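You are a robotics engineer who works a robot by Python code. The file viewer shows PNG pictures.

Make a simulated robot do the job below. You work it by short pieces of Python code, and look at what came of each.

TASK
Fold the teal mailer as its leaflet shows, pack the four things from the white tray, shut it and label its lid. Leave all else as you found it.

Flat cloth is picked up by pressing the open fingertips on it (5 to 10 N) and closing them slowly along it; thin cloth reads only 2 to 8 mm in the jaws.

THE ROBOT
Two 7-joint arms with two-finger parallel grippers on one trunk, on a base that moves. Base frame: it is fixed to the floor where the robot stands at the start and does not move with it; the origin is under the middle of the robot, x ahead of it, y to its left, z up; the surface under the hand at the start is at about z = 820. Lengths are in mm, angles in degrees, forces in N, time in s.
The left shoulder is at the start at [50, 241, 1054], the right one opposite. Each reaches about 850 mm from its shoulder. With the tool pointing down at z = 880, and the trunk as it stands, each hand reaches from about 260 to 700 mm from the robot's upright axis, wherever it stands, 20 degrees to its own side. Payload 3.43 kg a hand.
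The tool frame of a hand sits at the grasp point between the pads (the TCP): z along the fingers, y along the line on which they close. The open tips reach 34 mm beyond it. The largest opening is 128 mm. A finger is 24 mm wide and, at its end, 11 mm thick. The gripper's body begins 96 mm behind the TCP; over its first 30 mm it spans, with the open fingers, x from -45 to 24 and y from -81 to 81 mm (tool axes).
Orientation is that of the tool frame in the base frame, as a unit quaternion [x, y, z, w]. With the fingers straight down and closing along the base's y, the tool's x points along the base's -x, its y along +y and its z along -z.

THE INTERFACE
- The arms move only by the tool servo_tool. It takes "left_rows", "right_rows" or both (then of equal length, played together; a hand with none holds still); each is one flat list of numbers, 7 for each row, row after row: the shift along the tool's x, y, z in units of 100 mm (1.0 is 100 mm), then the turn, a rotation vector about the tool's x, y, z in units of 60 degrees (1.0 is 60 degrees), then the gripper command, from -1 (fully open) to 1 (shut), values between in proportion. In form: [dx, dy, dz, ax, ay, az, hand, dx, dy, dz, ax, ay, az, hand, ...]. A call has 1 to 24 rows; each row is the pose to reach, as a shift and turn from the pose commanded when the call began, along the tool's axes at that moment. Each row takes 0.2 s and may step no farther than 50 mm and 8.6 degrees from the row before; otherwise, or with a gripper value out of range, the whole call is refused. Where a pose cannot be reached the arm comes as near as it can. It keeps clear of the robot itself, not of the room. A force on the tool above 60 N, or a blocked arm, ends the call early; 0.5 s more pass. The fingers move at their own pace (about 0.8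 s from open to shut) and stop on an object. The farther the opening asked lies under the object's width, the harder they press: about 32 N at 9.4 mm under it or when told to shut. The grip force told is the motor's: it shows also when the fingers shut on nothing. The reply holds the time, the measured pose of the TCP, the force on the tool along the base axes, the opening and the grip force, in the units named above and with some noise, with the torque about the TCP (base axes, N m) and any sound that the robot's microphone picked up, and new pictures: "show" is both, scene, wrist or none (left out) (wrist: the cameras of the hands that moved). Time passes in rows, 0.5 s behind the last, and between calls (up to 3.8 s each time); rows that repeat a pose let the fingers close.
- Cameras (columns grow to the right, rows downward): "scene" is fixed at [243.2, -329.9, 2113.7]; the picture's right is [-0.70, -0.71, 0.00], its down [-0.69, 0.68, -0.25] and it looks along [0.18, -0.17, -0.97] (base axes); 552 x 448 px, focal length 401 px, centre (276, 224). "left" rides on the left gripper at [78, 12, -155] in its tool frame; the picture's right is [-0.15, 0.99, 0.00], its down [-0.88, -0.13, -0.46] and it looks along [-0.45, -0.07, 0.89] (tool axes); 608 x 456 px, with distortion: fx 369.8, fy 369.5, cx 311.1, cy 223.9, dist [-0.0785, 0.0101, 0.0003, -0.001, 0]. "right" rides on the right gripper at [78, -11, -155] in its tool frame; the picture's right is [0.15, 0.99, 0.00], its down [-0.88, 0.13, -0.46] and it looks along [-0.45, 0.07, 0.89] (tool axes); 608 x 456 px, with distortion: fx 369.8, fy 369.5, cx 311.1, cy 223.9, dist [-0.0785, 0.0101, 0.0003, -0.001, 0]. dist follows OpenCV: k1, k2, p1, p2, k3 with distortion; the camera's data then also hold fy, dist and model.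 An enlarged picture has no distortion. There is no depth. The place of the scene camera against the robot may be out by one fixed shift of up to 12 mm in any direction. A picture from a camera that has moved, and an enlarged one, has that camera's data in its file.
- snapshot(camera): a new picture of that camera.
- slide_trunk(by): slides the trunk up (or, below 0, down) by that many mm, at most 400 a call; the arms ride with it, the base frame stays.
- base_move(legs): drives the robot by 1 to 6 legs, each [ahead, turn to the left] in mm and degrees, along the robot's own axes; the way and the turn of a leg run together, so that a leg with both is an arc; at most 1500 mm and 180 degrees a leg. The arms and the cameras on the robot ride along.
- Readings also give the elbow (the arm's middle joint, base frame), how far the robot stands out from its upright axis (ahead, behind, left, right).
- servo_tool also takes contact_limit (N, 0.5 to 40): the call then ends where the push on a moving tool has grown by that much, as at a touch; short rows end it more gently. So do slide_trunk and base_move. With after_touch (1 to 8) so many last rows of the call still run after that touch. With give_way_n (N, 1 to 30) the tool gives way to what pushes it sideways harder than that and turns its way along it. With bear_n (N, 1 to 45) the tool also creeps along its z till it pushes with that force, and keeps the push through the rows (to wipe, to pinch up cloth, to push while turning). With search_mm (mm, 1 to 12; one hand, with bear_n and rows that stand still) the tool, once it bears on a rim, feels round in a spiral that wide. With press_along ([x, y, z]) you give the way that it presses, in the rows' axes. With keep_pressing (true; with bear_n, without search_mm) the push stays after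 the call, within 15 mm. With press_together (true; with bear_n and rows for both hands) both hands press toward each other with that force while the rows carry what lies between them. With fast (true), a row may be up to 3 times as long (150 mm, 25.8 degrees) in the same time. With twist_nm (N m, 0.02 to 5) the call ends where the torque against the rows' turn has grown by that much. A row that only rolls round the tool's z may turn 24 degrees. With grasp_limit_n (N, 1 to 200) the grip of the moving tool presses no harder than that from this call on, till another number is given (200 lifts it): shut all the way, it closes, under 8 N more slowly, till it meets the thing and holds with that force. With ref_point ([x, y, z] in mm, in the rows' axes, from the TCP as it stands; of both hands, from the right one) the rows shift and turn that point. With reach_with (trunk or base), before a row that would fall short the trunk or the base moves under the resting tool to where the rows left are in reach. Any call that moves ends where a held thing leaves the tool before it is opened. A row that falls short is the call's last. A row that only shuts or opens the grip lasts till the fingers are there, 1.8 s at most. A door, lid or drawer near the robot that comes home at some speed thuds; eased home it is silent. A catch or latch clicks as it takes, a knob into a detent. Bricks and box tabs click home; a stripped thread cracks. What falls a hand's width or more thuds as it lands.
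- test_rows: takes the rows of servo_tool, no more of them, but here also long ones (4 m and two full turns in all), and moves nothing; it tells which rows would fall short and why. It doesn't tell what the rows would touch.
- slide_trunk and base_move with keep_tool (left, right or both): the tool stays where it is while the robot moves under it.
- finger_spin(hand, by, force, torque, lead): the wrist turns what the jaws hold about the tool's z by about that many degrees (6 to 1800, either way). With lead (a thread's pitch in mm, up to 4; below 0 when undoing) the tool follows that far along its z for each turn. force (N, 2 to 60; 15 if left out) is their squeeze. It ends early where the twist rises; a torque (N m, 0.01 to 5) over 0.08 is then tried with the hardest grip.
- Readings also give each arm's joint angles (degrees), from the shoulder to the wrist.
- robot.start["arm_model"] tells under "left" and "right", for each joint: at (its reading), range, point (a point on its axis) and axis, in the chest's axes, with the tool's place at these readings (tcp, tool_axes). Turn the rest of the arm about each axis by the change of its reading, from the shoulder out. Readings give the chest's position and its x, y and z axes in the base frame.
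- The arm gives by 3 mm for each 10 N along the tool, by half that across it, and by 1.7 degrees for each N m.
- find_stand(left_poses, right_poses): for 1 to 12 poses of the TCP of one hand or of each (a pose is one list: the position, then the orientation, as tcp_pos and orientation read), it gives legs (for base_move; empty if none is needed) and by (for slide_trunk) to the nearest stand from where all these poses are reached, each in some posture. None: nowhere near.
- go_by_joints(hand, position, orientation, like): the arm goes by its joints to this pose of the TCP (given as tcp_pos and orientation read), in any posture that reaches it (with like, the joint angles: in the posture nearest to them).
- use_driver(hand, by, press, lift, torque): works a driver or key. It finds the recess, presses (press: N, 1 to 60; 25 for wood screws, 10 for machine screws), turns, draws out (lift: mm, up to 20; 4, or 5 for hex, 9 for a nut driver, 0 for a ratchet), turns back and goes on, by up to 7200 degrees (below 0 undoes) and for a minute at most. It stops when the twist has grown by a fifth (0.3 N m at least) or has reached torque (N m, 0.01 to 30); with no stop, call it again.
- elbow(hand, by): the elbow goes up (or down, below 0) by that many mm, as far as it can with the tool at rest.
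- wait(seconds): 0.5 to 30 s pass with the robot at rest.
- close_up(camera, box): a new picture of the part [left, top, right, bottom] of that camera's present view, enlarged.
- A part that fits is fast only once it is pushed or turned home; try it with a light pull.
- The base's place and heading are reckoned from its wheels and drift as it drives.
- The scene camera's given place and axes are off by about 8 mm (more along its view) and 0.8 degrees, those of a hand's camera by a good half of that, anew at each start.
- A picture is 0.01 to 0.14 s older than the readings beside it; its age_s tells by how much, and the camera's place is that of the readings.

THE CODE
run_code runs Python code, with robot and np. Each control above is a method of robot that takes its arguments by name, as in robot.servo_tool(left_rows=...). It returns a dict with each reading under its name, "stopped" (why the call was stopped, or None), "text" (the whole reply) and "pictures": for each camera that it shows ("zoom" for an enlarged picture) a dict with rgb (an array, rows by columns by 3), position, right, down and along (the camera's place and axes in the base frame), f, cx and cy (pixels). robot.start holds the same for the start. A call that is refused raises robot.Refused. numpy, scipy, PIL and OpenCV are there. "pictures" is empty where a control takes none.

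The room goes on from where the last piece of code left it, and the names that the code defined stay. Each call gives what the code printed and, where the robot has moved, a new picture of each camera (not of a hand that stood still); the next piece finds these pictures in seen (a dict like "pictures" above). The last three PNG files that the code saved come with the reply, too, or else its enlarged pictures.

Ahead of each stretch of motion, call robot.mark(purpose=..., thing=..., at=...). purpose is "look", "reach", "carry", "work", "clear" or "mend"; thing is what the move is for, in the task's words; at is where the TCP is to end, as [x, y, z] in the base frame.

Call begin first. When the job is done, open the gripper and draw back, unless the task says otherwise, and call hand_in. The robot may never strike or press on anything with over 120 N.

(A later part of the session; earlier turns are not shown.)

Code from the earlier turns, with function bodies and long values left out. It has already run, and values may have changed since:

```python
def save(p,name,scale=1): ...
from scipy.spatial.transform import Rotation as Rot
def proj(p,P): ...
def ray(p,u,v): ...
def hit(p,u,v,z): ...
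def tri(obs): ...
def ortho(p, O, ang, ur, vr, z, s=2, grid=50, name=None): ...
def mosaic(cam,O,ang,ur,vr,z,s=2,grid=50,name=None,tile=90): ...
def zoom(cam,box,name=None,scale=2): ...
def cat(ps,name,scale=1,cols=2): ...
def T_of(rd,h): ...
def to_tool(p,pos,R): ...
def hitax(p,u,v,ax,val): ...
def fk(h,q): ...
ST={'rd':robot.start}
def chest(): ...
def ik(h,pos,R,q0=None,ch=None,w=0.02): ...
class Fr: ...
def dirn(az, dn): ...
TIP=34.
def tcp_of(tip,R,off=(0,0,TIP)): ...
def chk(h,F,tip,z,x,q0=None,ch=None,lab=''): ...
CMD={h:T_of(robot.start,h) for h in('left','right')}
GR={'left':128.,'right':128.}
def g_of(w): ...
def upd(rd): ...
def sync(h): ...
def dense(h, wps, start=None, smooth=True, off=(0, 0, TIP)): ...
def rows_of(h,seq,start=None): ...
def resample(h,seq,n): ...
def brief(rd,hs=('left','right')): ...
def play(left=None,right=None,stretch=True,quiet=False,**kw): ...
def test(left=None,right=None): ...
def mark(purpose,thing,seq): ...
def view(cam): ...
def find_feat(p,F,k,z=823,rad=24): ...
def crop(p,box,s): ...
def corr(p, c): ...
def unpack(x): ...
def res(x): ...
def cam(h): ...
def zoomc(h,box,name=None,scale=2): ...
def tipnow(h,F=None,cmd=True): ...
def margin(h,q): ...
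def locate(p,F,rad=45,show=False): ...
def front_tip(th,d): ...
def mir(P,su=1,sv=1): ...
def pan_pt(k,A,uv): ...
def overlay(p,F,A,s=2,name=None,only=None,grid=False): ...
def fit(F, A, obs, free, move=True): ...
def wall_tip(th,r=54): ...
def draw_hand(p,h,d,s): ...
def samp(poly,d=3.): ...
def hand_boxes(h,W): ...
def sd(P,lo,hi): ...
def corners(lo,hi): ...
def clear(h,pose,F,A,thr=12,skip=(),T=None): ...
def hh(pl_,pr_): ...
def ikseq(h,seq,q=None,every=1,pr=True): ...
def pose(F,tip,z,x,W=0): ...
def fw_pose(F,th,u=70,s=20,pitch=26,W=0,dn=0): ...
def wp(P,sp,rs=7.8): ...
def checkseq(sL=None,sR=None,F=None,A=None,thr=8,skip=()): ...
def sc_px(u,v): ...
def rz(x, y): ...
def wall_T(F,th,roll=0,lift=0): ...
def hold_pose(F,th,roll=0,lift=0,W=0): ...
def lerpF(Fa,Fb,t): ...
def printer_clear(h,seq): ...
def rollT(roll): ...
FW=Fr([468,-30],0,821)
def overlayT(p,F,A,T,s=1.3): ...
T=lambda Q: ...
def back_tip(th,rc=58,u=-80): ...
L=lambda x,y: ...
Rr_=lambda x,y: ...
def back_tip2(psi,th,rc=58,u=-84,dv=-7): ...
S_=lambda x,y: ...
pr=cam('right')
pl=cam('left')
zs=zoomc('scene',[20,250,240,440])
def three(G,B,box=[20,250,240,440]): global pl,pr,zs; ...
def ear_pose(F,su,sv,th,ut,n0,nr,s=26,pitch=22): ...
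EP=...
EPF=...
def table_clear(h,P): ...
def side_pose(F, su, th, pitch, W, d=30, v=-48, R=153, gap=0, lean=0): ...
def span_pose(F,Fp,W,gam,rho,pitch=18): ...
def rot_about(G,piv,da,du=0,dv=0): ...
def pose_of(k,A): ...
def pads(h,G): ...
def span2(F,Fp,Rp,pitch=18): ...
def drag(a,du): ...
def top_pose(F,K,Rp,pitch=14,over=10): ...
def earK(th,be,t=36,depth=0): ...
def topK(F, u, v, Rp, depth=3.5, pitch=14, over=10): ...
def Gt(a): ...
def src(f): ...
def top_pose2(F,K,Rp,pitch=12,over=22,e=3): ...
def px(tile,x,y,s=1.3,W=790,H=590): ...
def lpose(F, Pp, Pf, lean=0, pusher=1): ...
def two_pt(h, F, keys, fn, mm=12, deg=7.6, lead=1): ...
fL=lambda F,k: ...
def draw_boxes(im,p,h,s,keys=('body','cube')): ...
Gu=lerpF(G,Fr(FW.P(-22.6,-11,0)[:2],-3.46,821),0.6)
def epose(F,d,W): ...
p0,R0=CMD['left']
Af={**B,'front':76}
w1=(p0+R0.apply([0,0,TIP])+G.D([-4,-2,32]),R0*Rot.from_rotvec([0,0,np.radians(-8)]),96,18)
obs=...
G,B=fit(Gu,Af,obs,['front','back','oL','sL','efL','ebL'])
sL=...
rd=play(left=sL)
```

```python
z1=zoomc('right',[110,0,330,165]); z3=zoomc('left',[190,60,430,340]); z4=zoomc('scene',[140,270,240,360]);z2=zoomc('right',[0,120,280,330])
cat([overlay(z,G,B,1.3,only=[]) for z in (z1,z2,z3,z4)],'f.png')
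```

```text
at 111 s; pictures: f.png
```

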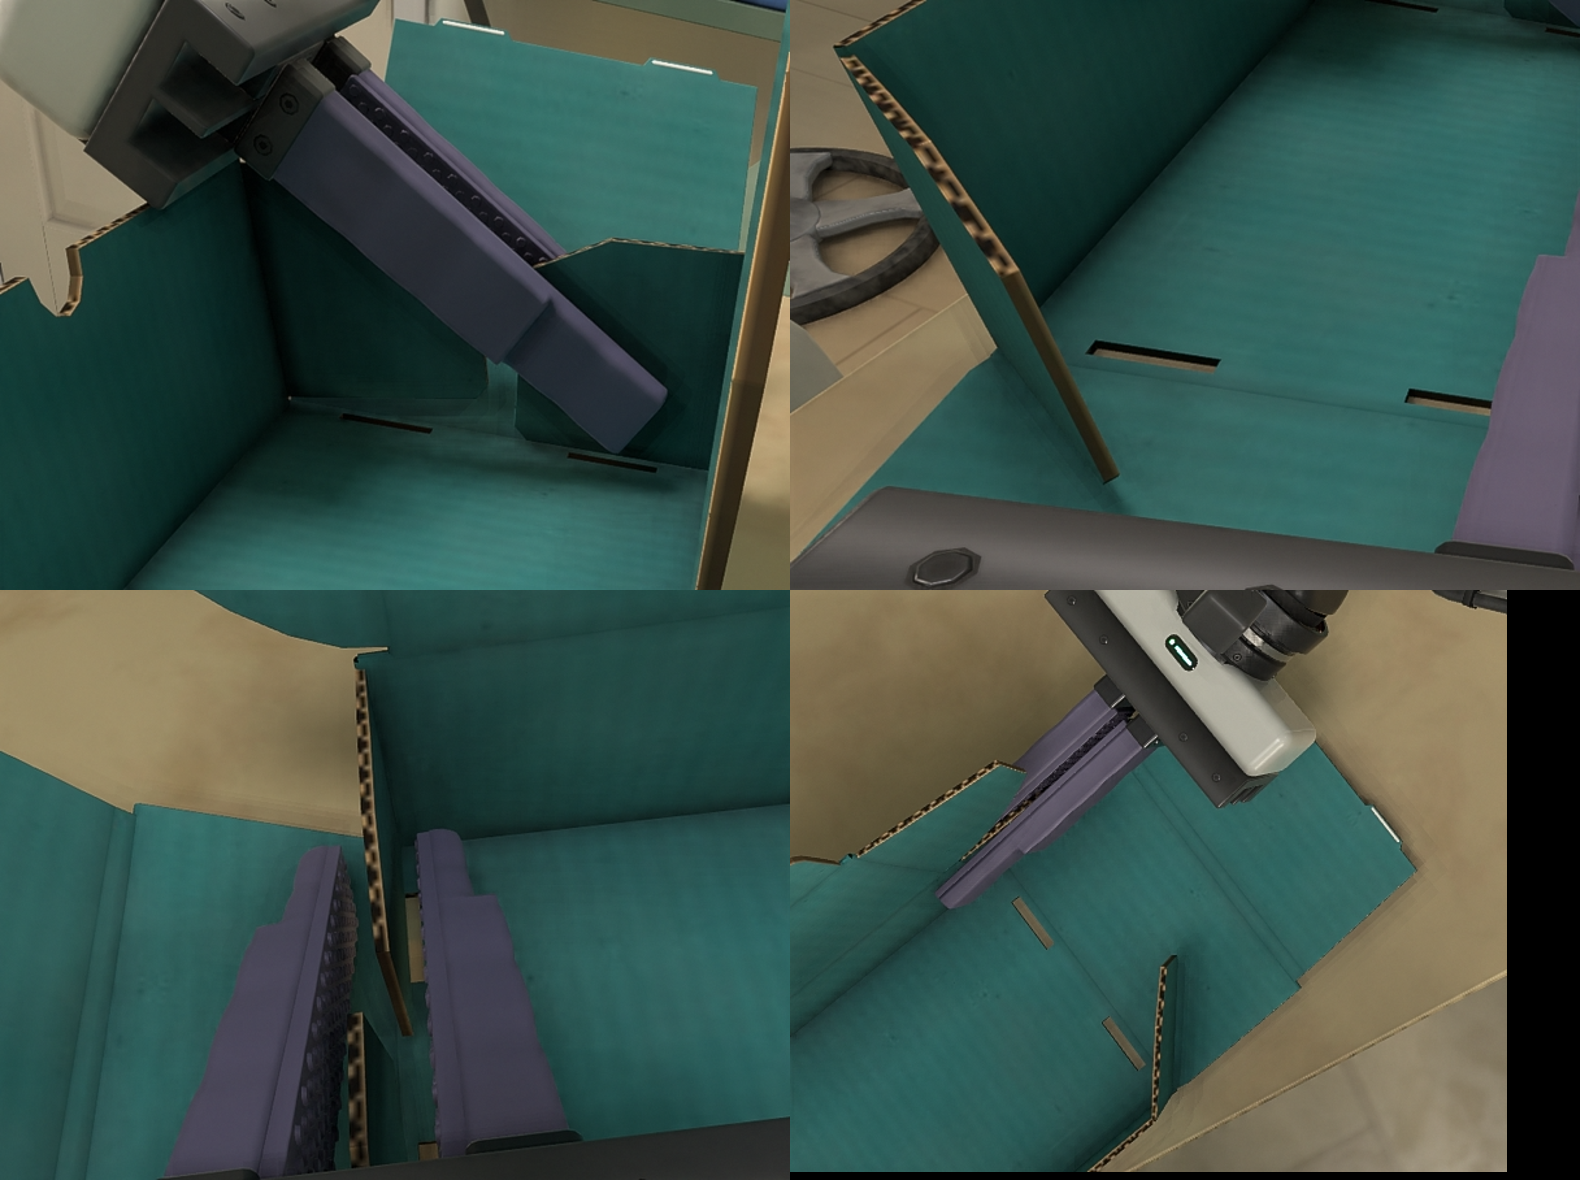

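```python
obs=[(z1,'floor',(-106.6,-36.2),px(0,387,423)),(z1,'floor',(-106.6,36.7),px(0,612,462)),(z1,'ebL',(-150,137.5),px(0,613,240)),(z1,'efL',(-174.5,-74),px(0,486,388)),
(z2,'floor',(106.6,-36.2),px(1,1155,356)),(z2,'front',(110,-141.8),px(1,838,47)),(z2,'efR',(174.5,-124),px(1,1010,275)),(z2,'floor',(112.2,-70.2),px(1,996,350)),
(z3,'back',(-110,142),px(2,357,660)),(z3,'efL',(-174.5,-124),px(2,357,1015)),(z3,'ebL',(-174.5,124),px(2,382,952)),(z3,'oL',(-186.6,70.2),px(2,136,803)),
(z4,'floor',(106.6,36.7),px(3,1033,923)),(z4,'floor',(106.6,-36.2),px(3,1123,1043)),(z4,'iR',(263.7,-63),px(3,1418,870)),(z4,'front',(110,-141.8),px(3,1157,1117))]
G5,B5=fit(G,{**B,'front':85,'sL':30,'oL':28},obs,['front','back','oL','efL','ebL','efR'])
print(FW.inv(G5.O),G5.ang,tipnow('left',G5,False),pads('right',G5))
print(clear('left',(*T_of(ST['rd'],'left'),18.6),G5,B5,8))
```

```text
shift [ 0.1  4.1 -1.8] {'front': np.float64(82.2), 'back': np.float64(90.1), 'oL': np.float64(26.4), 'efL': np.float64(84.7), 'ebL': np.float64(88.5), 'efR': np.float64(49.2)} res [-0.8  0.8 -0.4  0.8 -0.9 -1.8  0.1  0.4 -0.3  0.4  0.8 -2.9 -0.7 -1.9
 -2.5  0.2  2.5 -0.8  0.   0.4  0.1  0.3  1.7  0.2 -1.5 -1.  -0.8 -0.8
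 -1.5 -1.5 -3.5 -0.1]
[-23.86998619  -6.65317909   0.        ] -5.004946634594546 [-112.80806539   44.55641431   19.43986715] (array([92.6, 66.8, 49.2]), array([92.5, 69.2, 49.2]))
[(-4.2, 'cube', 'front'), (-2.7, 'cube', 'efL'), (-1.6, 'body', 'front'), (-1.4, 'tip-', 'oL'), (-1.2, 'body', 'efL'), (3.3, 'fin-', 'efL'), (5.7, 'tip+', 'ebL'), (6.8, 'tip+', 'floor'), (7.7, 'fin+', 'ebL'), (8.0, 'fin-', 'ebL'), (8.0, 'tip-', 'ebL')]
at 111 s; pictures: none, as the robot has not moved
```

```python
G6=rot_about(G5,G5.P(100,68.8,0),-0.5)
sL=dense('left',[wp(epose(G6,(0,4.5,0.3),18),6)])
mark('work','teal mailer front wall',sL); rd=play(left=sL)
print(rd['right_contact_force'],rd['right_torque'],tipnow('left',G6,False))
z1=zoomc('right',[110,0,330,165]); z3=zoomc('left',[190,60,430,340]); z4=zoomc('scene',[140,270,240,360]);z2=zoomc('right',[0,120,280,330])
cat([overlay(z,G6,{**B5,'front':90},1.3) for z in (z1,z2,z3,z4)],'f.png')
```

```text
t=112.3 stopped=None
  left tip [-130.3   58.6   22.6] cmd-meas [ 1.2  0.6 -2.2] dR 0.1 F [-0.2 -1.7  1.2] T [-0.02  0.01  0.01] w 18.6 gf 0.0 q [  92.   38. -105.  132. -155.   83.   99.]
  right tip [74.  52.1 48.3] cmd-meas [-2.   0.2  0.1] dR 0.7 F [0.3 0.9 3.9] T [-0.04 -0.24 -0.4 ] w 2.4 gf 31.9 q [ 73.  56. -88.  82. -13.  57. -99.]
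   ["left joints allow a turn about the tool's z of: [310.0, -90.0]"]
[0.9, -0.3, 3.9] [-0.24, 0.04, -0.4] [-111.63240286   53.83056217   22.58826656]
at 112 s; pictures: scene, left, f.png
```

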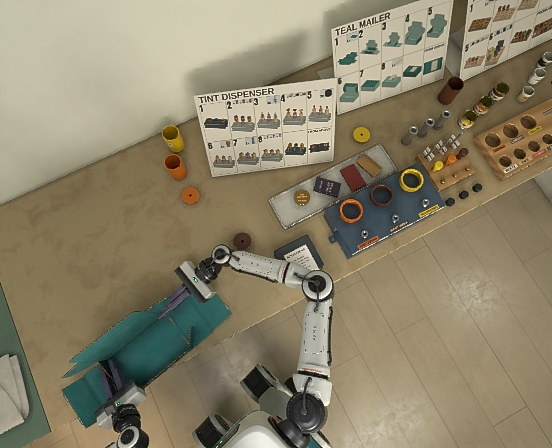

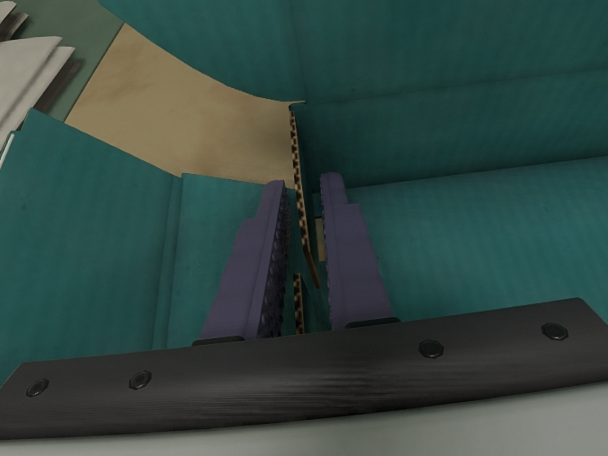

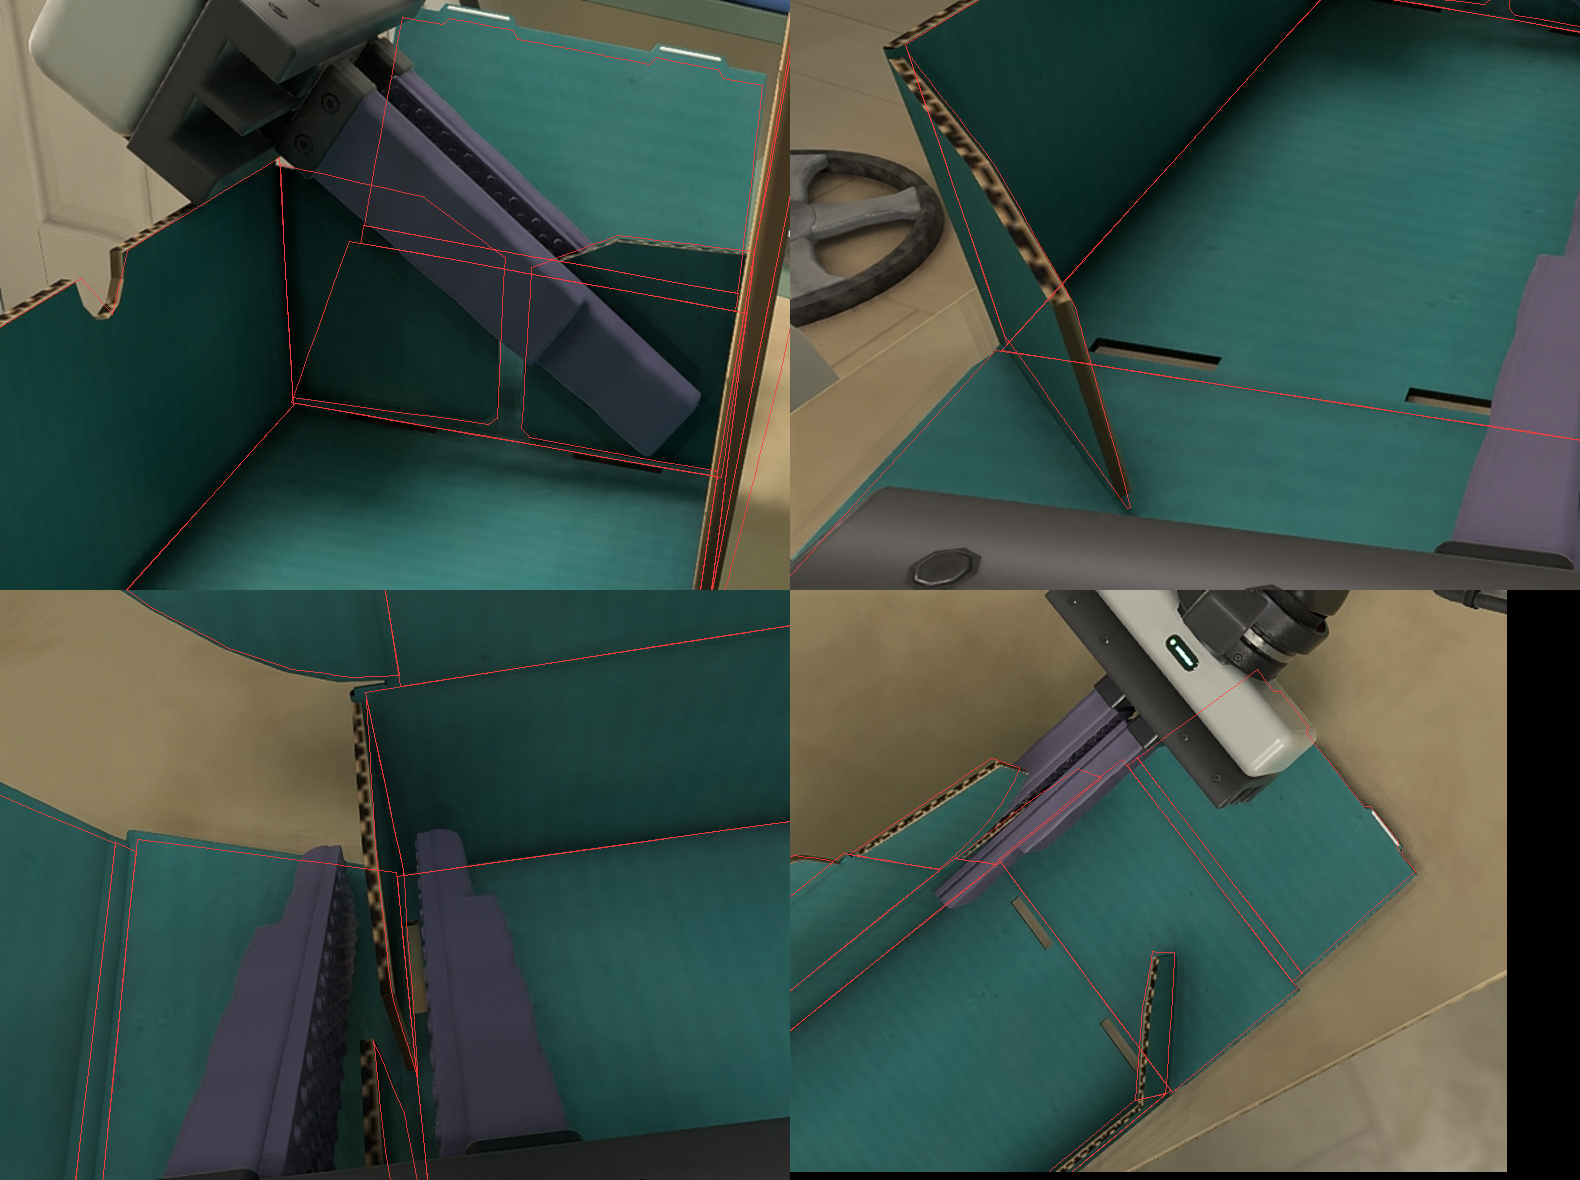

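```python
G=G6; B={**B5,'front':88.5,'efL':90,'ebL':90,'oL':30}
s=[(CMD['left'][0],CMD['left'][1],0)]*2
mark('reach','teal mailer left ears',s); rd=play(left=s)
print(rd['right_contact_force'],rd['right_torque'],tipnow('left',G,False))
three(G,B)
```

```text
t=113.0 stopped=None
  left tip [-128.7   59.7   21.5] cmd-meas [-0.3 -0.5 -1.1] dR 0.1 F [ 2.3 -1.9  1.2] T [-0.02 -0.03 -0.11] w 2.2 gf 32.6 q [  92.   38. -105.  131. -155.   82.   99.]
  right tip [73.9 52.1 48.3] cmd-meas [-1.8  0.2 -0. ] dR 0.8 F [-0.7  0.7  4.2] T [-0.07 -0.31 -0.41] w 2.4 gf 31.8 q [ 73.  55. -88.  82. -13.  57. -99.]
   ["left joints allow a turn about the tool's z of: [310.0, -90.0]"]
[0.7, 0.7, 4.2] [-0.31, 0.07, -0.41] [-110.15299573   55.07013525   21.48937779]
at 113 s; pictures: scene, left, f.png
```

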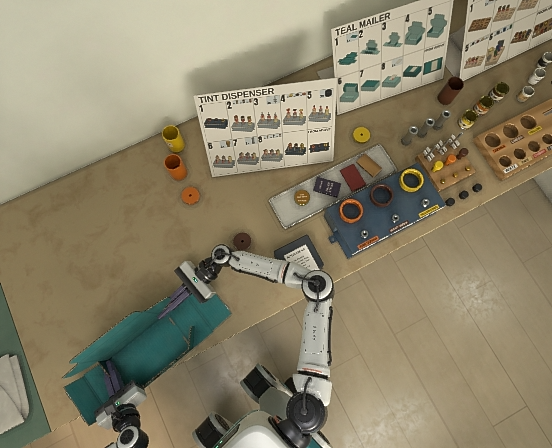

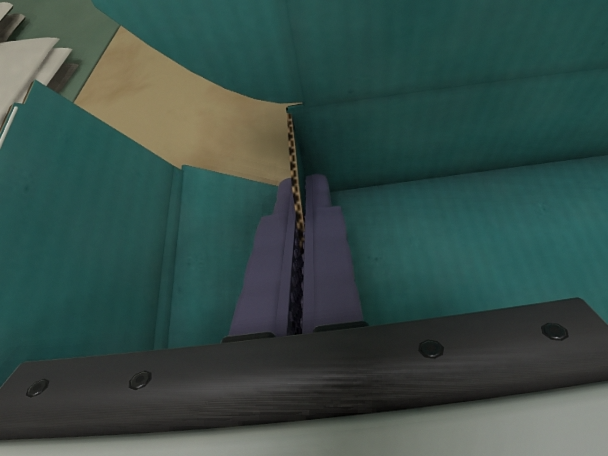

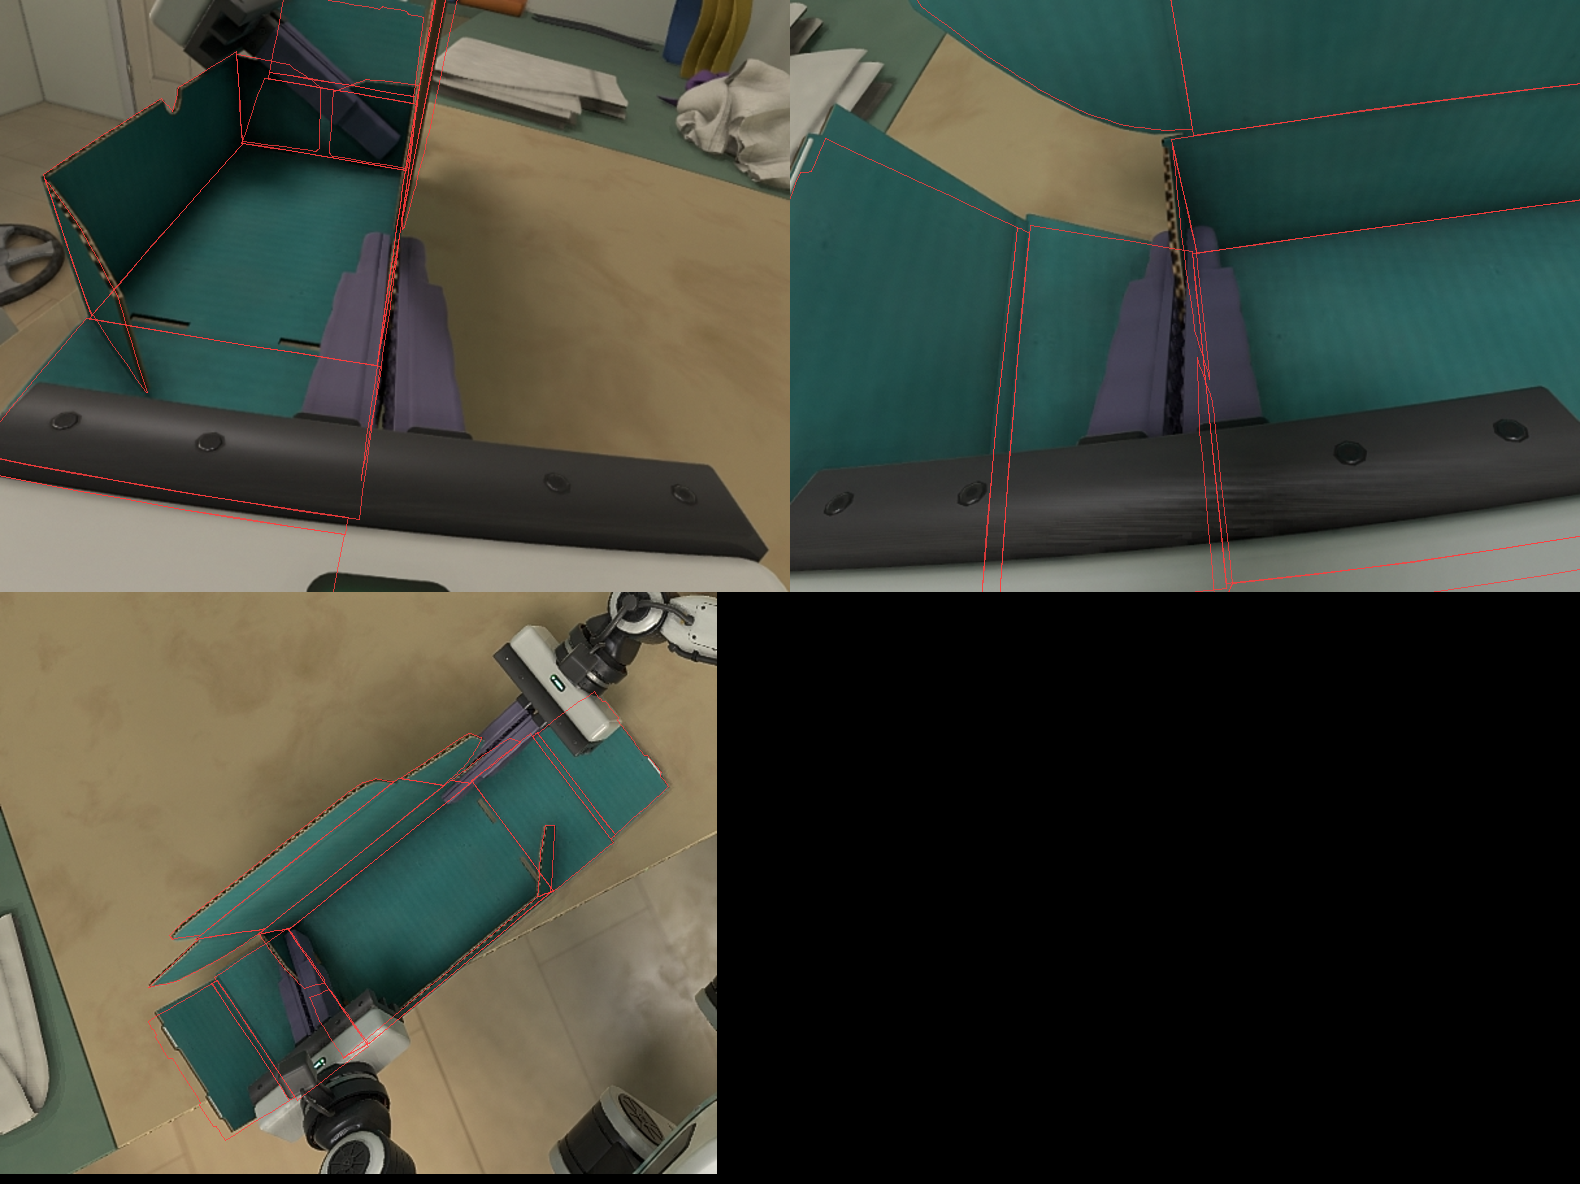

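```python
zP=(-np.cos(np.radians(11)),0,-np.sin(np.radians(11)))
p0,R0=CMD['right']
sR=[(p0,R0,14)]; GR['right']=14
sR+=dense('right',[wp(pose(G,(135,68,56),zP,(0,0,1),14),30),wp(pose(G,(184,69,56),(-np.cos(.27),0,-np.sin(.27)),(0,0,1),12),25),wp(ear_pose(G,1,1,90,172,-7,-13),14)])
GR['right']=0
checkseq(sR=sR,F=G,A={**B,'ebR':10},thr=5); print(printer_clear('right',sR))
mark('reach','teal mailer back right ear',sR); rd=play(right=sR)
print(rd['left_contact_force'],rd['left_torque'],tipnow('left',G,False))
three(G,{**B,'ebR':15})
```

```text
right n 7 worst err 0.0 min margin 48 end [ 78.  61. -91.  77. -22.  65. -94.] elbow [ 214. -503. 1016.] wrist [ 500. -438.  950.]
   0 right [(-5.8, 'fin-', 'ebR'), (1.6, 'tip-', 'ebR'), (3.7, 'tip+', 'back'), (4.4, 'tip+', 'ebR')]
   1 right [(-4.9, 'fin-', 'ebR'), (-3.0, 'tip-', 'ebR')]
   2 right [(-5.2, 'tip-', 'ebR')]
   3 right [(0.6, 'tip-', 'ebR')]
   5 right [(3.8, 'tip-', 'ebR')]
hands apart (167, 'body', 'tip-', 0)
17
t=115.7 stopped=None
  left tip [-129.1   60.    20.9] cmd-meas [-0.1 -0.9 -0.6] dR 0.3 F [ 0.1 -0.3  0.1] T [-0.06  0.04 -0.01] w 2.2 gf 32.5 q [  92.   38. -105.  131. -155.   83.   99.]
  right tip [159.9  56.1  27.1] cmd-meas [-1.2 -0.4  1. ] dR 0.5 F [-0.4  0.   0. ] T [ 0.01 -0.01 -0.02] w 5.1 gf 0.1 q [ 78.  61. -91.  77. -21.  65. -95.]
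   ["right joints allow a turn about the tool's z of: [290.0, -90.0]"]
[-0.3, -0.1, 0.1] [0.04, 0.06, -0.01] [-110.5713043    55.41377106   20.93751189]
at 116 s; pictures: scene, right, f.png
```

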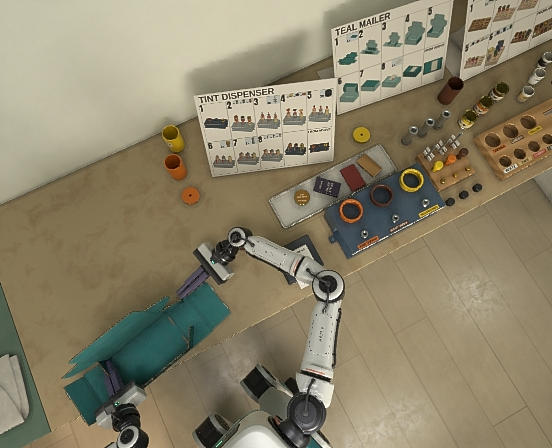

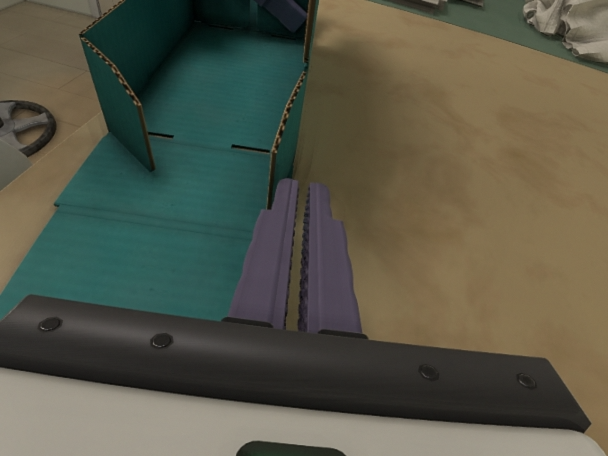

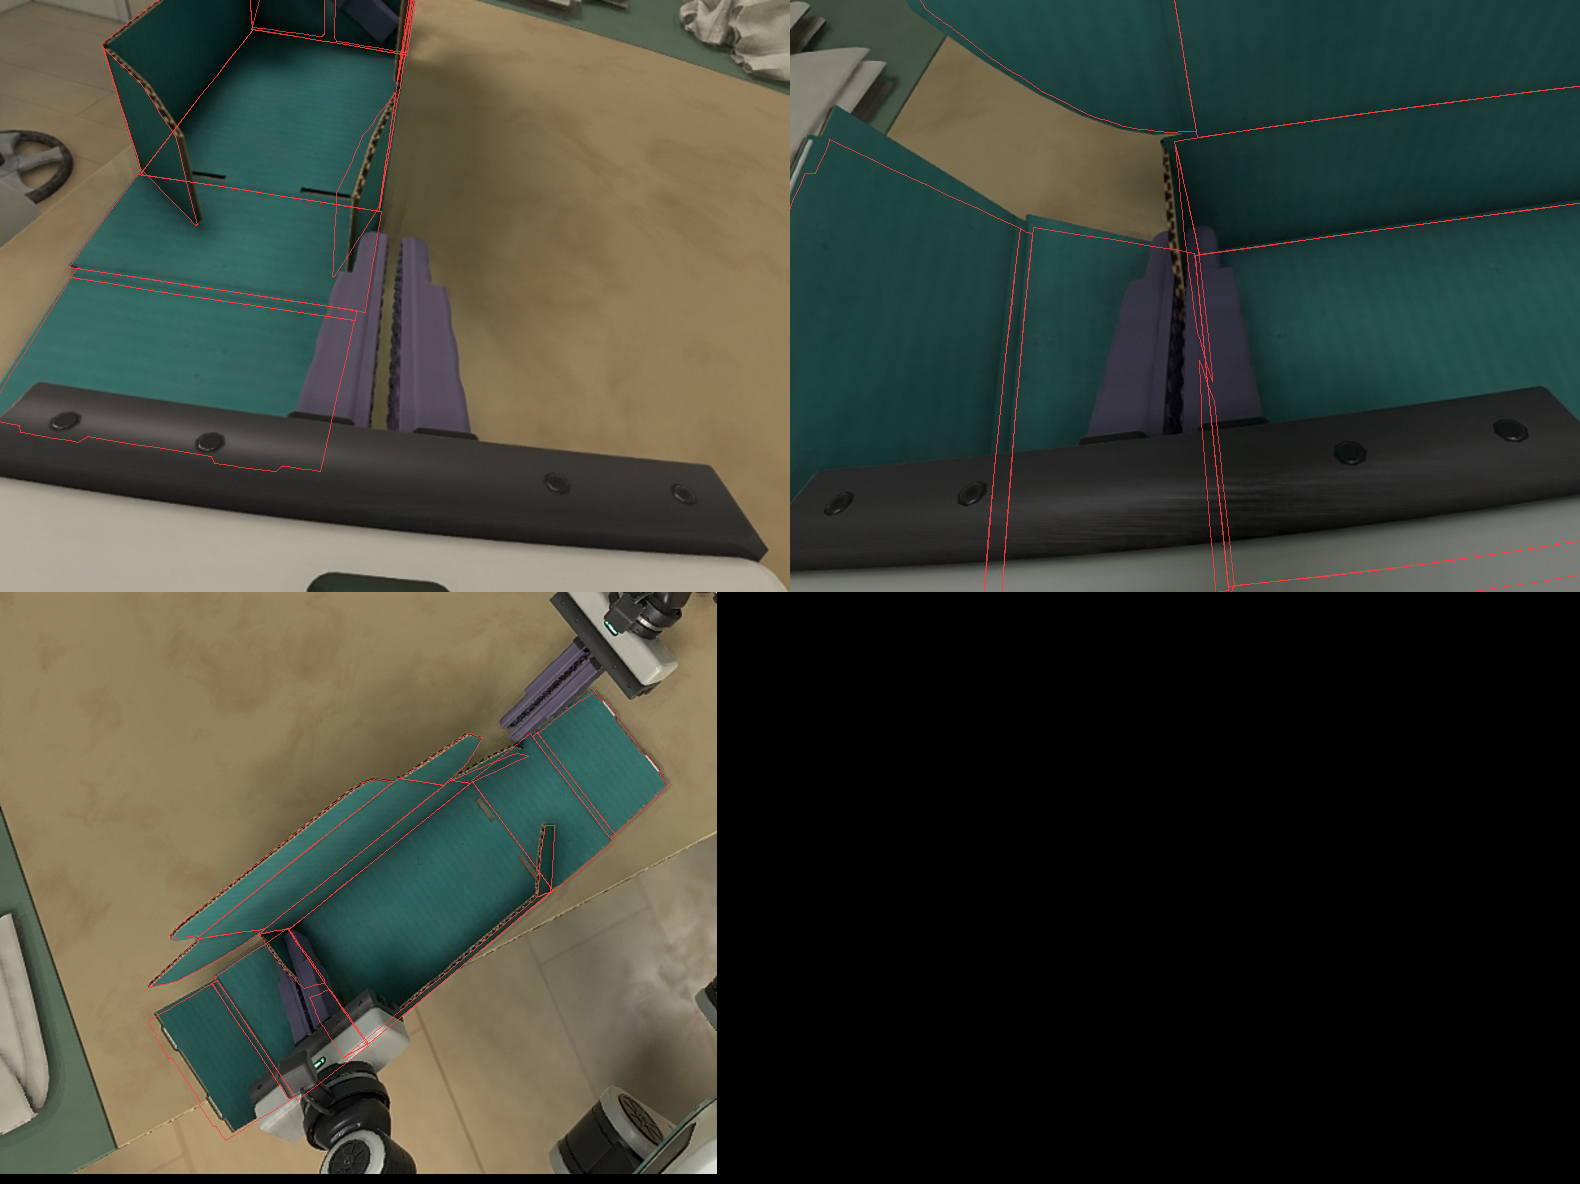

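```python
B['ebR']=7; B['oL']=36
E1=[(156,-10,-14,0)]+EP[1:-1]+[(57,9,-2.5,170)]
W_=[wp(ear_pose(G,1,1,90,ut,n0,nr),15) for ut,n0,nr,be in E1]
sA=dense('right',W_); sA=[(sA[i][0],sA[i][1],sA[min(i+1,len(sA)-1)][2] if i<len(sA)//2 else sA[i][2]) for i in range(len(sA))]
def chain(h,prev,wps,**kw):
    g=GR[h]; GR[h]=prev[-1][2]; s=dense(h,wps,start=prev[-1][:2],**kw); GR[h]=g; return s
sA+=[sA[-1]]
RET=[(72,29,-6),(104,39,-8),(140,40,-8)]
W_=[wp(ear_pose(G,1,1,90,*k),22) for k in RET]+[wp(ear_pose(G,1,1,90,167,80,42),35),wp(ear_pose(G,1,-1,88.5,167,40,4),35),wp(ear_pose(G,1,-1,88.5,155,22,-8),20)]
sB=chain('right',sA,W_)
E2=EPF[2:-1]+[(57,9,-2.5,170)]
sC=chain('right',sB,[wp(ear_pose(G,1,-1,88.5,ut,n0,nr),15) for ut,n0,nr,be in E2]); sC+=[sC[-1]]
sD=chain('right',sC,[wp(ear_pose(G,1,-1,88.5,*k),22) for k in RET])
print([len(s) for s in (sA,sB,sC,sD)])
al=sA+sB+sC+sD
ikseq('right',al); 
for s in (sA,sB,sC,sD): print(printer_clear('right',s))
for i,s in enumerate(al):
    c=clear('right',s,G,{**B,'ebR':90},5,skip=('ebR',) if i<len(sA)+6 else ('efR',) if i>=len(sA)+len(sB) else ())
    if c: print(i,c[:3])
print(min(hh((*CMD['left'],0),s) for s in al))
```

```text
[10, 8, 8, 4]
right n 30 worst err 0.0 min margin 23 end [ 77.  80. -95. 114. -26.  47. -92.] elbow [ 121. -543. 1032.] wrist [ 368. -393.  951.]
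33
19
27
27
5 [(3.1, 'tip+', 'back')]
6 [(2.8, 'tip+', 'back')]
7 [(1.7, 'tip+', 'back'), (1.9, 'fin+', 'back')]
8 [(1.3, 'tip+', 'back'), (1.4, 'fin+', 'back')]
9 [(1.3, 'tip+', 'back'), (1.4, 'fin+', 'back')]
10 [(4.7, 'tip+', 'back')]
21 [(4.5, 'tip-', 'front')]
22 [(3.8, 'tip-', 'front')]
23 [(2.7, 'tip-', 'front'), (2.9, 'fin-', 'front')]
24 [(1.3, 'fin-', 'front'), (1.3, 'tip-', 'front')]
25 [(1.3, 'fin-', 'front'), (1.3, 'tip-', 'front')]
26 [(5.0, 'tip-', 'front')]
(106, 'body', 'tip+')
at 116 s; pictures: none, as the robot has not moved
```

```python
mark('work','teal mailer back right ear',sA); rd=play(right=sA)
za=cam('right')
if not rd['stopped']:
    mark('reach','teal mailer front right ear',sB); rd=play(right=sB)
print(rd['left_contact_force'],rd['left_torque'],tipnow('left',G,False))
pr=cam('right');zs=zoomc('scene',[20,250,240,440]); B['ebR']=88
cat([overlay(za,G,{**B,'ebR':170},1.3),overlay(pr,G,B,1.3),overlay(zs,G,B,1.3)],'f.png')
```

```text
t=118.0 stopped=None
  left tip [-128.8   59.9   21. ] cmd-meas [-0.4 -0.7 -0.6] dR 0.2 F [-0.8  0.9  0.2] T [0.03 0.01 0.01] w 2.2 gf 31.6 q [  92.   37. -105.  131. -155.   83.   99.]
  right tip [43.7 52.4 28.2] cmd-meas [-0.6  1.2 -0.3] dR 0.2 F [ 0.3 -0.3 -0.5] T [ 0.   -0.02  0.01] w 11.4 gf 0.6 q [ 78.  53. -92.  88. -26.  48. -86.]
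   ["right joints allow a turn about the tool's z of: [290.0, -100.0]"]
t=120.0 stopped=None
  left tip [-129.1   60.1   21. ] cmd-meas [-0.1 -0.9 -0.6] dR 0.2 F [ 0.3 -0.4 -0.2] T [-0.08 -0.08 -0.09] w 2.2 gf 32.2 q [  92.   37. -105.  131. -155.   83.   99.]
  right tip [127.3 -84.2  28.5] cmd-meas [ 1.1  1.  -0.4] dR 0.2 F [-0.2  0.6  0.1] T [ 0.   -0.01 -0.01] w 29.7 gf 0.1 q [ 70.  83. -88. 115. -26.  48. -93.]
   ["right joints allow a turn about the tool's z of: [270.0, -80.0]"]
[-0.4, -0.3, -0.2] [-0.08, 0.08, -0.09] [-110.51418672   55.44912445   20.98951052]
at 120 s; pictures: scene, right, f.png
```

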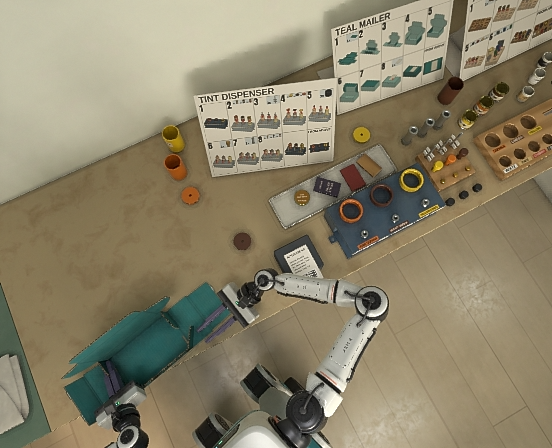

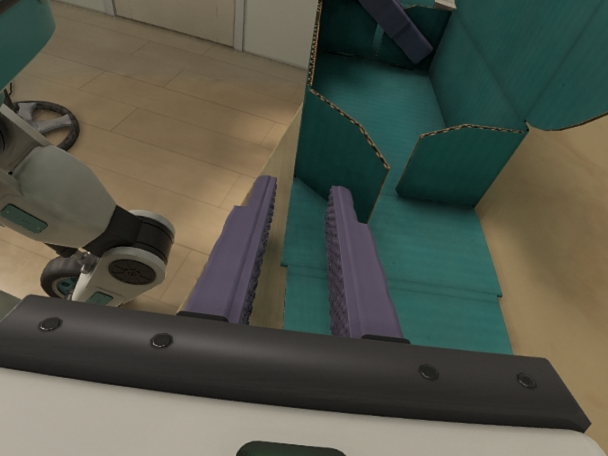

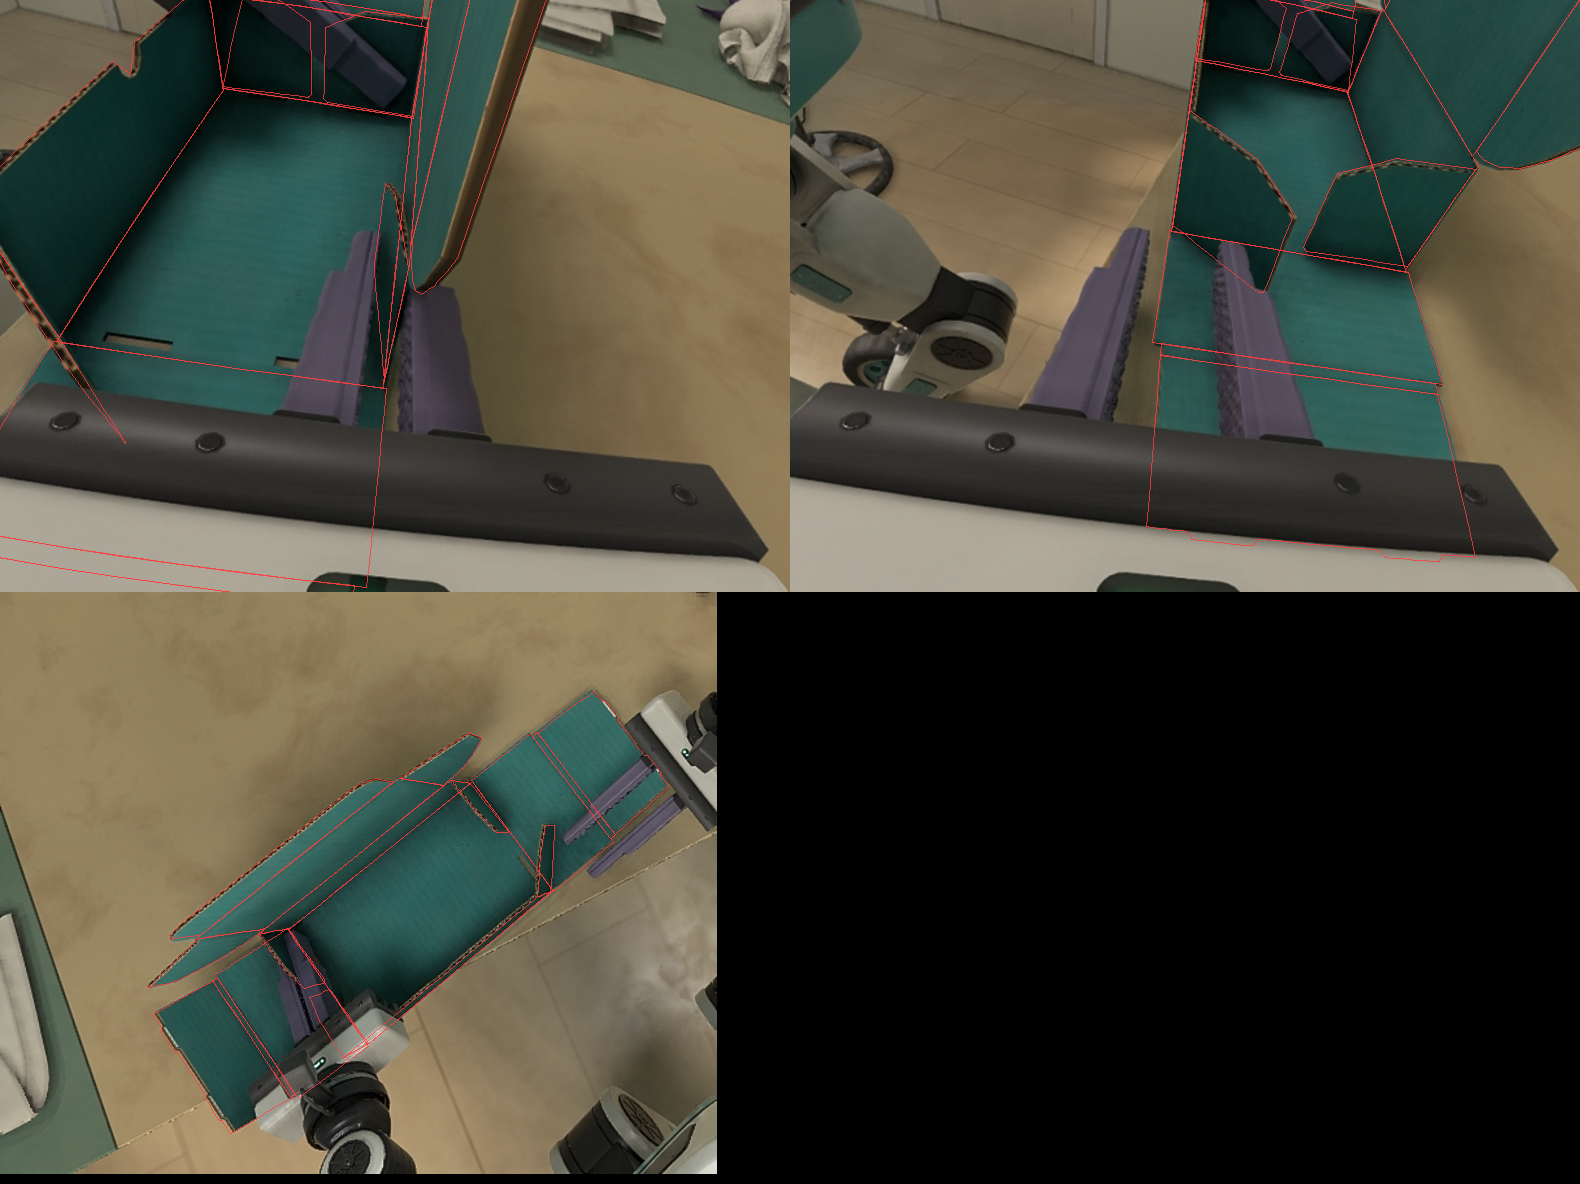

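```python
import copy
def rolled(F,al,piv=-113.,lift=0):
    H=copy.copy(F); Rr=Rot.from_rotvec([0,-np.radians(al),0]).as_matrix()
    H.M=F.M@Rr; pv=np.array([piv,0,0.]); H.O=F.P(pv-Rr@pv+[0,0,lift]); return H
def carry(F,H,P):
    D=Rot.from_matrix(H.M@F.M.T); return (H.P(F.inv(P[0])),D*P[1],P[2])
def rpose(F,k,su=1,sx=1):
    al,u,v,w,p,ro,W=k[:7]; H=rolled(F,al); p=np.radians(p); ro=np.radians(ro)
    z=np.array([-su*np.cos(p),0,-np.sin(p)]); up=np.array([-su*np.sin(p),0,np.cos(p)])
    return pose(H,(su*u,v,w),z,np.cos(ro)*up+np.sin(ro)*np.array([0,sx,0]),W)
def kI(al,th,s,p,ro,W,v=-45,gap=0):
    # the upper tip corner carries the straight side at s from its root
    t,pp=np.radians([th,p]); h=(W/2+10)*np.sin(np.radians(ro))+12*np.cos(np.radians(ro)); c=1.15+gap
    K=np.array([112.2+s*np.cos(t)+c*np.sin(t),1.5+s*np.sin(t)-c*np.cos(t)])-h*np.array([-np.sin(pp),np.cos(pp)])
    return (al,K[0],v,K[1],p,ro,W)
def kO(u,w,p,W,v=-45):
    pp=np.radians(p); return (0,u-W/2*np.sin(pp),v,w+W/2*np.cos(pp),p,90,W)
LIFT=[(kI(14,0,62,1,0,4,gap=7),0,0),(kI(10,14,62,8,14,4),14,0),(kI(4,35,62,19,42,4),35,0),(kI(0,55,64,25,72,4),55,0),(kI(0,70,80,26,90,24),70,0),(kI(0,82,112,27,90,50),82,0)]
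ROLL=[(kO(112.6,60,35,56),90,46),(kO(112.6,52,60,52),90,90),(kO(112.6,49,80,44),90,120),(kO(112.6,34,90,32),90,150),(kO(112.8,23,90,16),90,172)]
B['efR']=88
for sx in (1,-1):
    q=np.array(ST['rd']['right_joint angles']); print('sx',sx)
    for k,th,ph in LIFT+ROLL:
        P=rpose(G,k,1,sx); q,e,pts=ik('right',P[0],P[1],q)
        print(np.round(k),q.round(0),'%.1f'%e,printer_clear('right',[P]),table_clear('right',P),[c for c in clear('right',P,rolled(G,k[0]),{**B,'oR':th,'sR':ph/2,'iR':ph/2},8) if c[2]!='table'][:5])
L0=(*CMD['left'],0); Lr=carry(G,rolled(G,14),L0); ikseq('left',[Lr]); print(table_clear('left',Lr))
```

```text
sx 1
[ 14. 174. -45. -19.   1.   0.   4.] [  68.   81.  -87.  107.  -16.   55. -100.] 0.0 9 39.8 [(5.3, 'fin+', 'iR'), (5.3, 'fin-', 'iR'), (6.2, 'tip+', 'iR'), (6.2, 'tip-', 'iR'), (6.6, 'tip+', 'sR')]
[ 10. 175. -45.   1.   8.  14.   4.] [ 71.  81. -88. 109. -20.  54. -82.] 0.0 22 36.9 [(-0.1, 'tip-', 'oR'), (1.1, 'tip-', 'sR'), (1.7, 'tip-', 'iR'), (3.1, 'fin-', 'iR'), (3.4, 'tip+', 'oR')]
[  4. 169. -45.  20.  19.  42.   4.] [ 76.  81. -91. 110. -26.  52. -47.] 0.0 35 23.5 [(-0.4, 'tip-', 'oR'), (2.7, 'tip-', 'sR'), (4.3, 'tip-', 'iR')]
[  0. 156. -45.  40.  25.  72.   4.] [ 80.  80. -94. 112. -29.  50. -13.] 0.0 47 25.0 [(-0.1, 'tip-', 'oR'), (4.1, 'tip-', 'sR'), (7.1, 'tip-', 'iR')]
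[  0. 150. -45.  57.  26.  90.  24.] [ 84.  80. -95. 113. -31.  50.  10.] 0.0 66 35.8 [(-0.7, 'tip-', 'iR'), (-0.7, 'tip-', 'sR'), (3.6, 'tip-', 'oR')]
[  0. 145. -45.  81.  27.  90.  50.] [ 88.  79. -93. 115. -34.  51.  16.] 0.0 89 49.0 [(-0.4, 'tip-', 'iR')]
[  0.  97. -45.  83.  35.  90.  56.] [ 96.  70. -96. 119. -47.  48.  37.] 0.0 126 51.0 [(-3.2, 'tip-', 'iR'), (-0.0, 'tip+', 'oR'), (0.7, 'tip+', 'efR')]
[  0.  90. -45.  65.  60.  90.  52.] [ 111.   54. -102.  117.  -64.   61.   64.] 0.0 261 46.5 [(-2.3, 'tip-', 'iR'), (-0.6, 'tip+', 'oR'), (0.3, 'tip+', 'efR')]
[  0.  91. -45.  53.  80.  90.  44.] [ 117.   37. -106.  111.  -67.   73.   75.] 0.0 334 47.1 [(-0.7, 'tip+', 'oR'), (-0.7, 'tip-', 'iR'), (0.2, 'tip+', 'efR'), (3.9, 'tip+', 'sR')]
[  0.  97. -45.  34.  90.  90.  32.] [ 117.   29. -109.  107.  -68.   78.   78.] 0.0 354 34.0 [(-0.8, 'tip+', 'oR'), (-0.8, 'tip+', 'sR'), (-0.4, 'tip-', 'iR'), (0.1, 'tip+', 'efR'), (2.9, 'fin+', 'oR')]
[  0. 105. -45.  23.  90.  90.  16.] [ 117.   30. -110.  109.  -70.   77.   78.] 0.0 342 23.0 [(-0.6, 'fin+', 'oR'), (-0.6, 'fin+', 'sR'), (-0.6, 'tip+', 'oR'), (0.3, 'fin+', 'efR'), (0.3, 'tip+', 'efR')]
sx -1
[ 14. 174. -45. -19.   1.   0.   4.] [  68.   81.  -87.  107.  -16.   55. -100.] 0.0 9 39.8 [(5.3, 'fin+', 'iR'), (5.3, 'fin-', 'iR'), (6.2, 'tip+', 'iR'), (6.2, 'tip-', 'iR'), (6.6, 'tip+', 'sR')]
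[ 10. 175. -45.   1.   8.  14.   4.] [  69.   81.  -86.  109.  -20.   54. -109.] 0.0 22 36.9 [(0.2, 'tip+', 'oR'), (1.0, 'tip+', 'sR'), (1.6, 'tip+', 'iR'), (3.1, 'fin+', 'iR'), (3.5, 'tip-', 'oR')]
[  4. 169. -45.  20.  19.  42.   4.] [  69.   81.  -84.  110.  -28.   53. -130.] 0.0 35 23.5 [(-0.5, 'tip+', 'oR'), (2.7, 'tip+', 'sR'), (4.3, 'tip+', 'iR')]
[  0. 156. -45.  40.  25.  72.   4.] [  68.   80.  -81.  112.  -32.   51. -155.] 0.0 45 25.0 [(-0.1, 'tip+', 'oR'), (4.0, 'tip+', 'sR'), (7.0, 'tip+', 'iR')]
[  0. 150. -45.  57.  26.  90.  24.] [  69.   79.  -78.  113.  -35.   52. -167.] 0.0 63 35.8 [(-0.7, 'tip+', 'iR'), (-0.7, 'tip+', 'sR'), (3.6, 'tip+', 'oR')]
[  0. 145. -45.  81.  27.  90.  50.] [  73.   79.  -77.  115.  -37.   53. -161.] 0.0 85 49.0 [(-0.4, 'tip+', 'iR')]
[  0.  97. -45.  83.  35.  90.  56.] [  81.   70.  -79.  119.  -53.   52. -139.] 0.0 104 51.0 [(-3.2, 'tip+', 'iR'), (-0.0, 'tip-', 'oR'), (0.7, 'tip-', 'efR')]
[  0.  90. -45.  65.  60.  90.  52.] [  97.   54.  -86.  117.  -71.   69. -113.] 0.0 141 46.5 [(-2.3, 'tip+', 'iR'), (-0.6, 'tip-', 'oR'), (0.3, 'tip-', 'efR')]
[  0.  91. -45.  53.  80.  90.  44.] [ 105.   38.  -92.  111.  -74.   83. -102.] 0.0 189 47.1 [(-0.7, 'tip+', 'iR'), (-0.7, 'tip-', 'oR'), (0.2, 'tip-', 'efR'), (3.9, 'tip-', 'sR')]
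[  0.  97. -45.  34.  90.  90.  32.] [106.  31. -96. 107. -76.  88. -99.] 0.0 209 34.0 [(-0.8, 'tip-', 'oR'), (-0.8, 'tip-', 'sR'), (-0.4, 'tip+', 'iR'), (0.1, 'tip-', 'efR'), (2.9, 'fin-', 'oR')]
[  0. 105. -45.  23.  90.  90.  16.] [105.  32. -97. 109. -78.  87. -99.] 0.0 200 23.0 [(-0.6, 'fin-', 'oR'), (-0.6, 'fin-', 'sR'), (-0.6, 'tip-', 'oR'), (0.3, 'fin-', 'efR'), (0.3, 'tip-', 'efR')]
left n 1 worst err 0.0 min margin 4 end [  88.   47. -103.  133. -160.   70.  105.] elbow [ 273.  455. 1042.] wrist [308. 162. 988.]
8.0
at 120 s; pictures: none, as the robot has not moved
```

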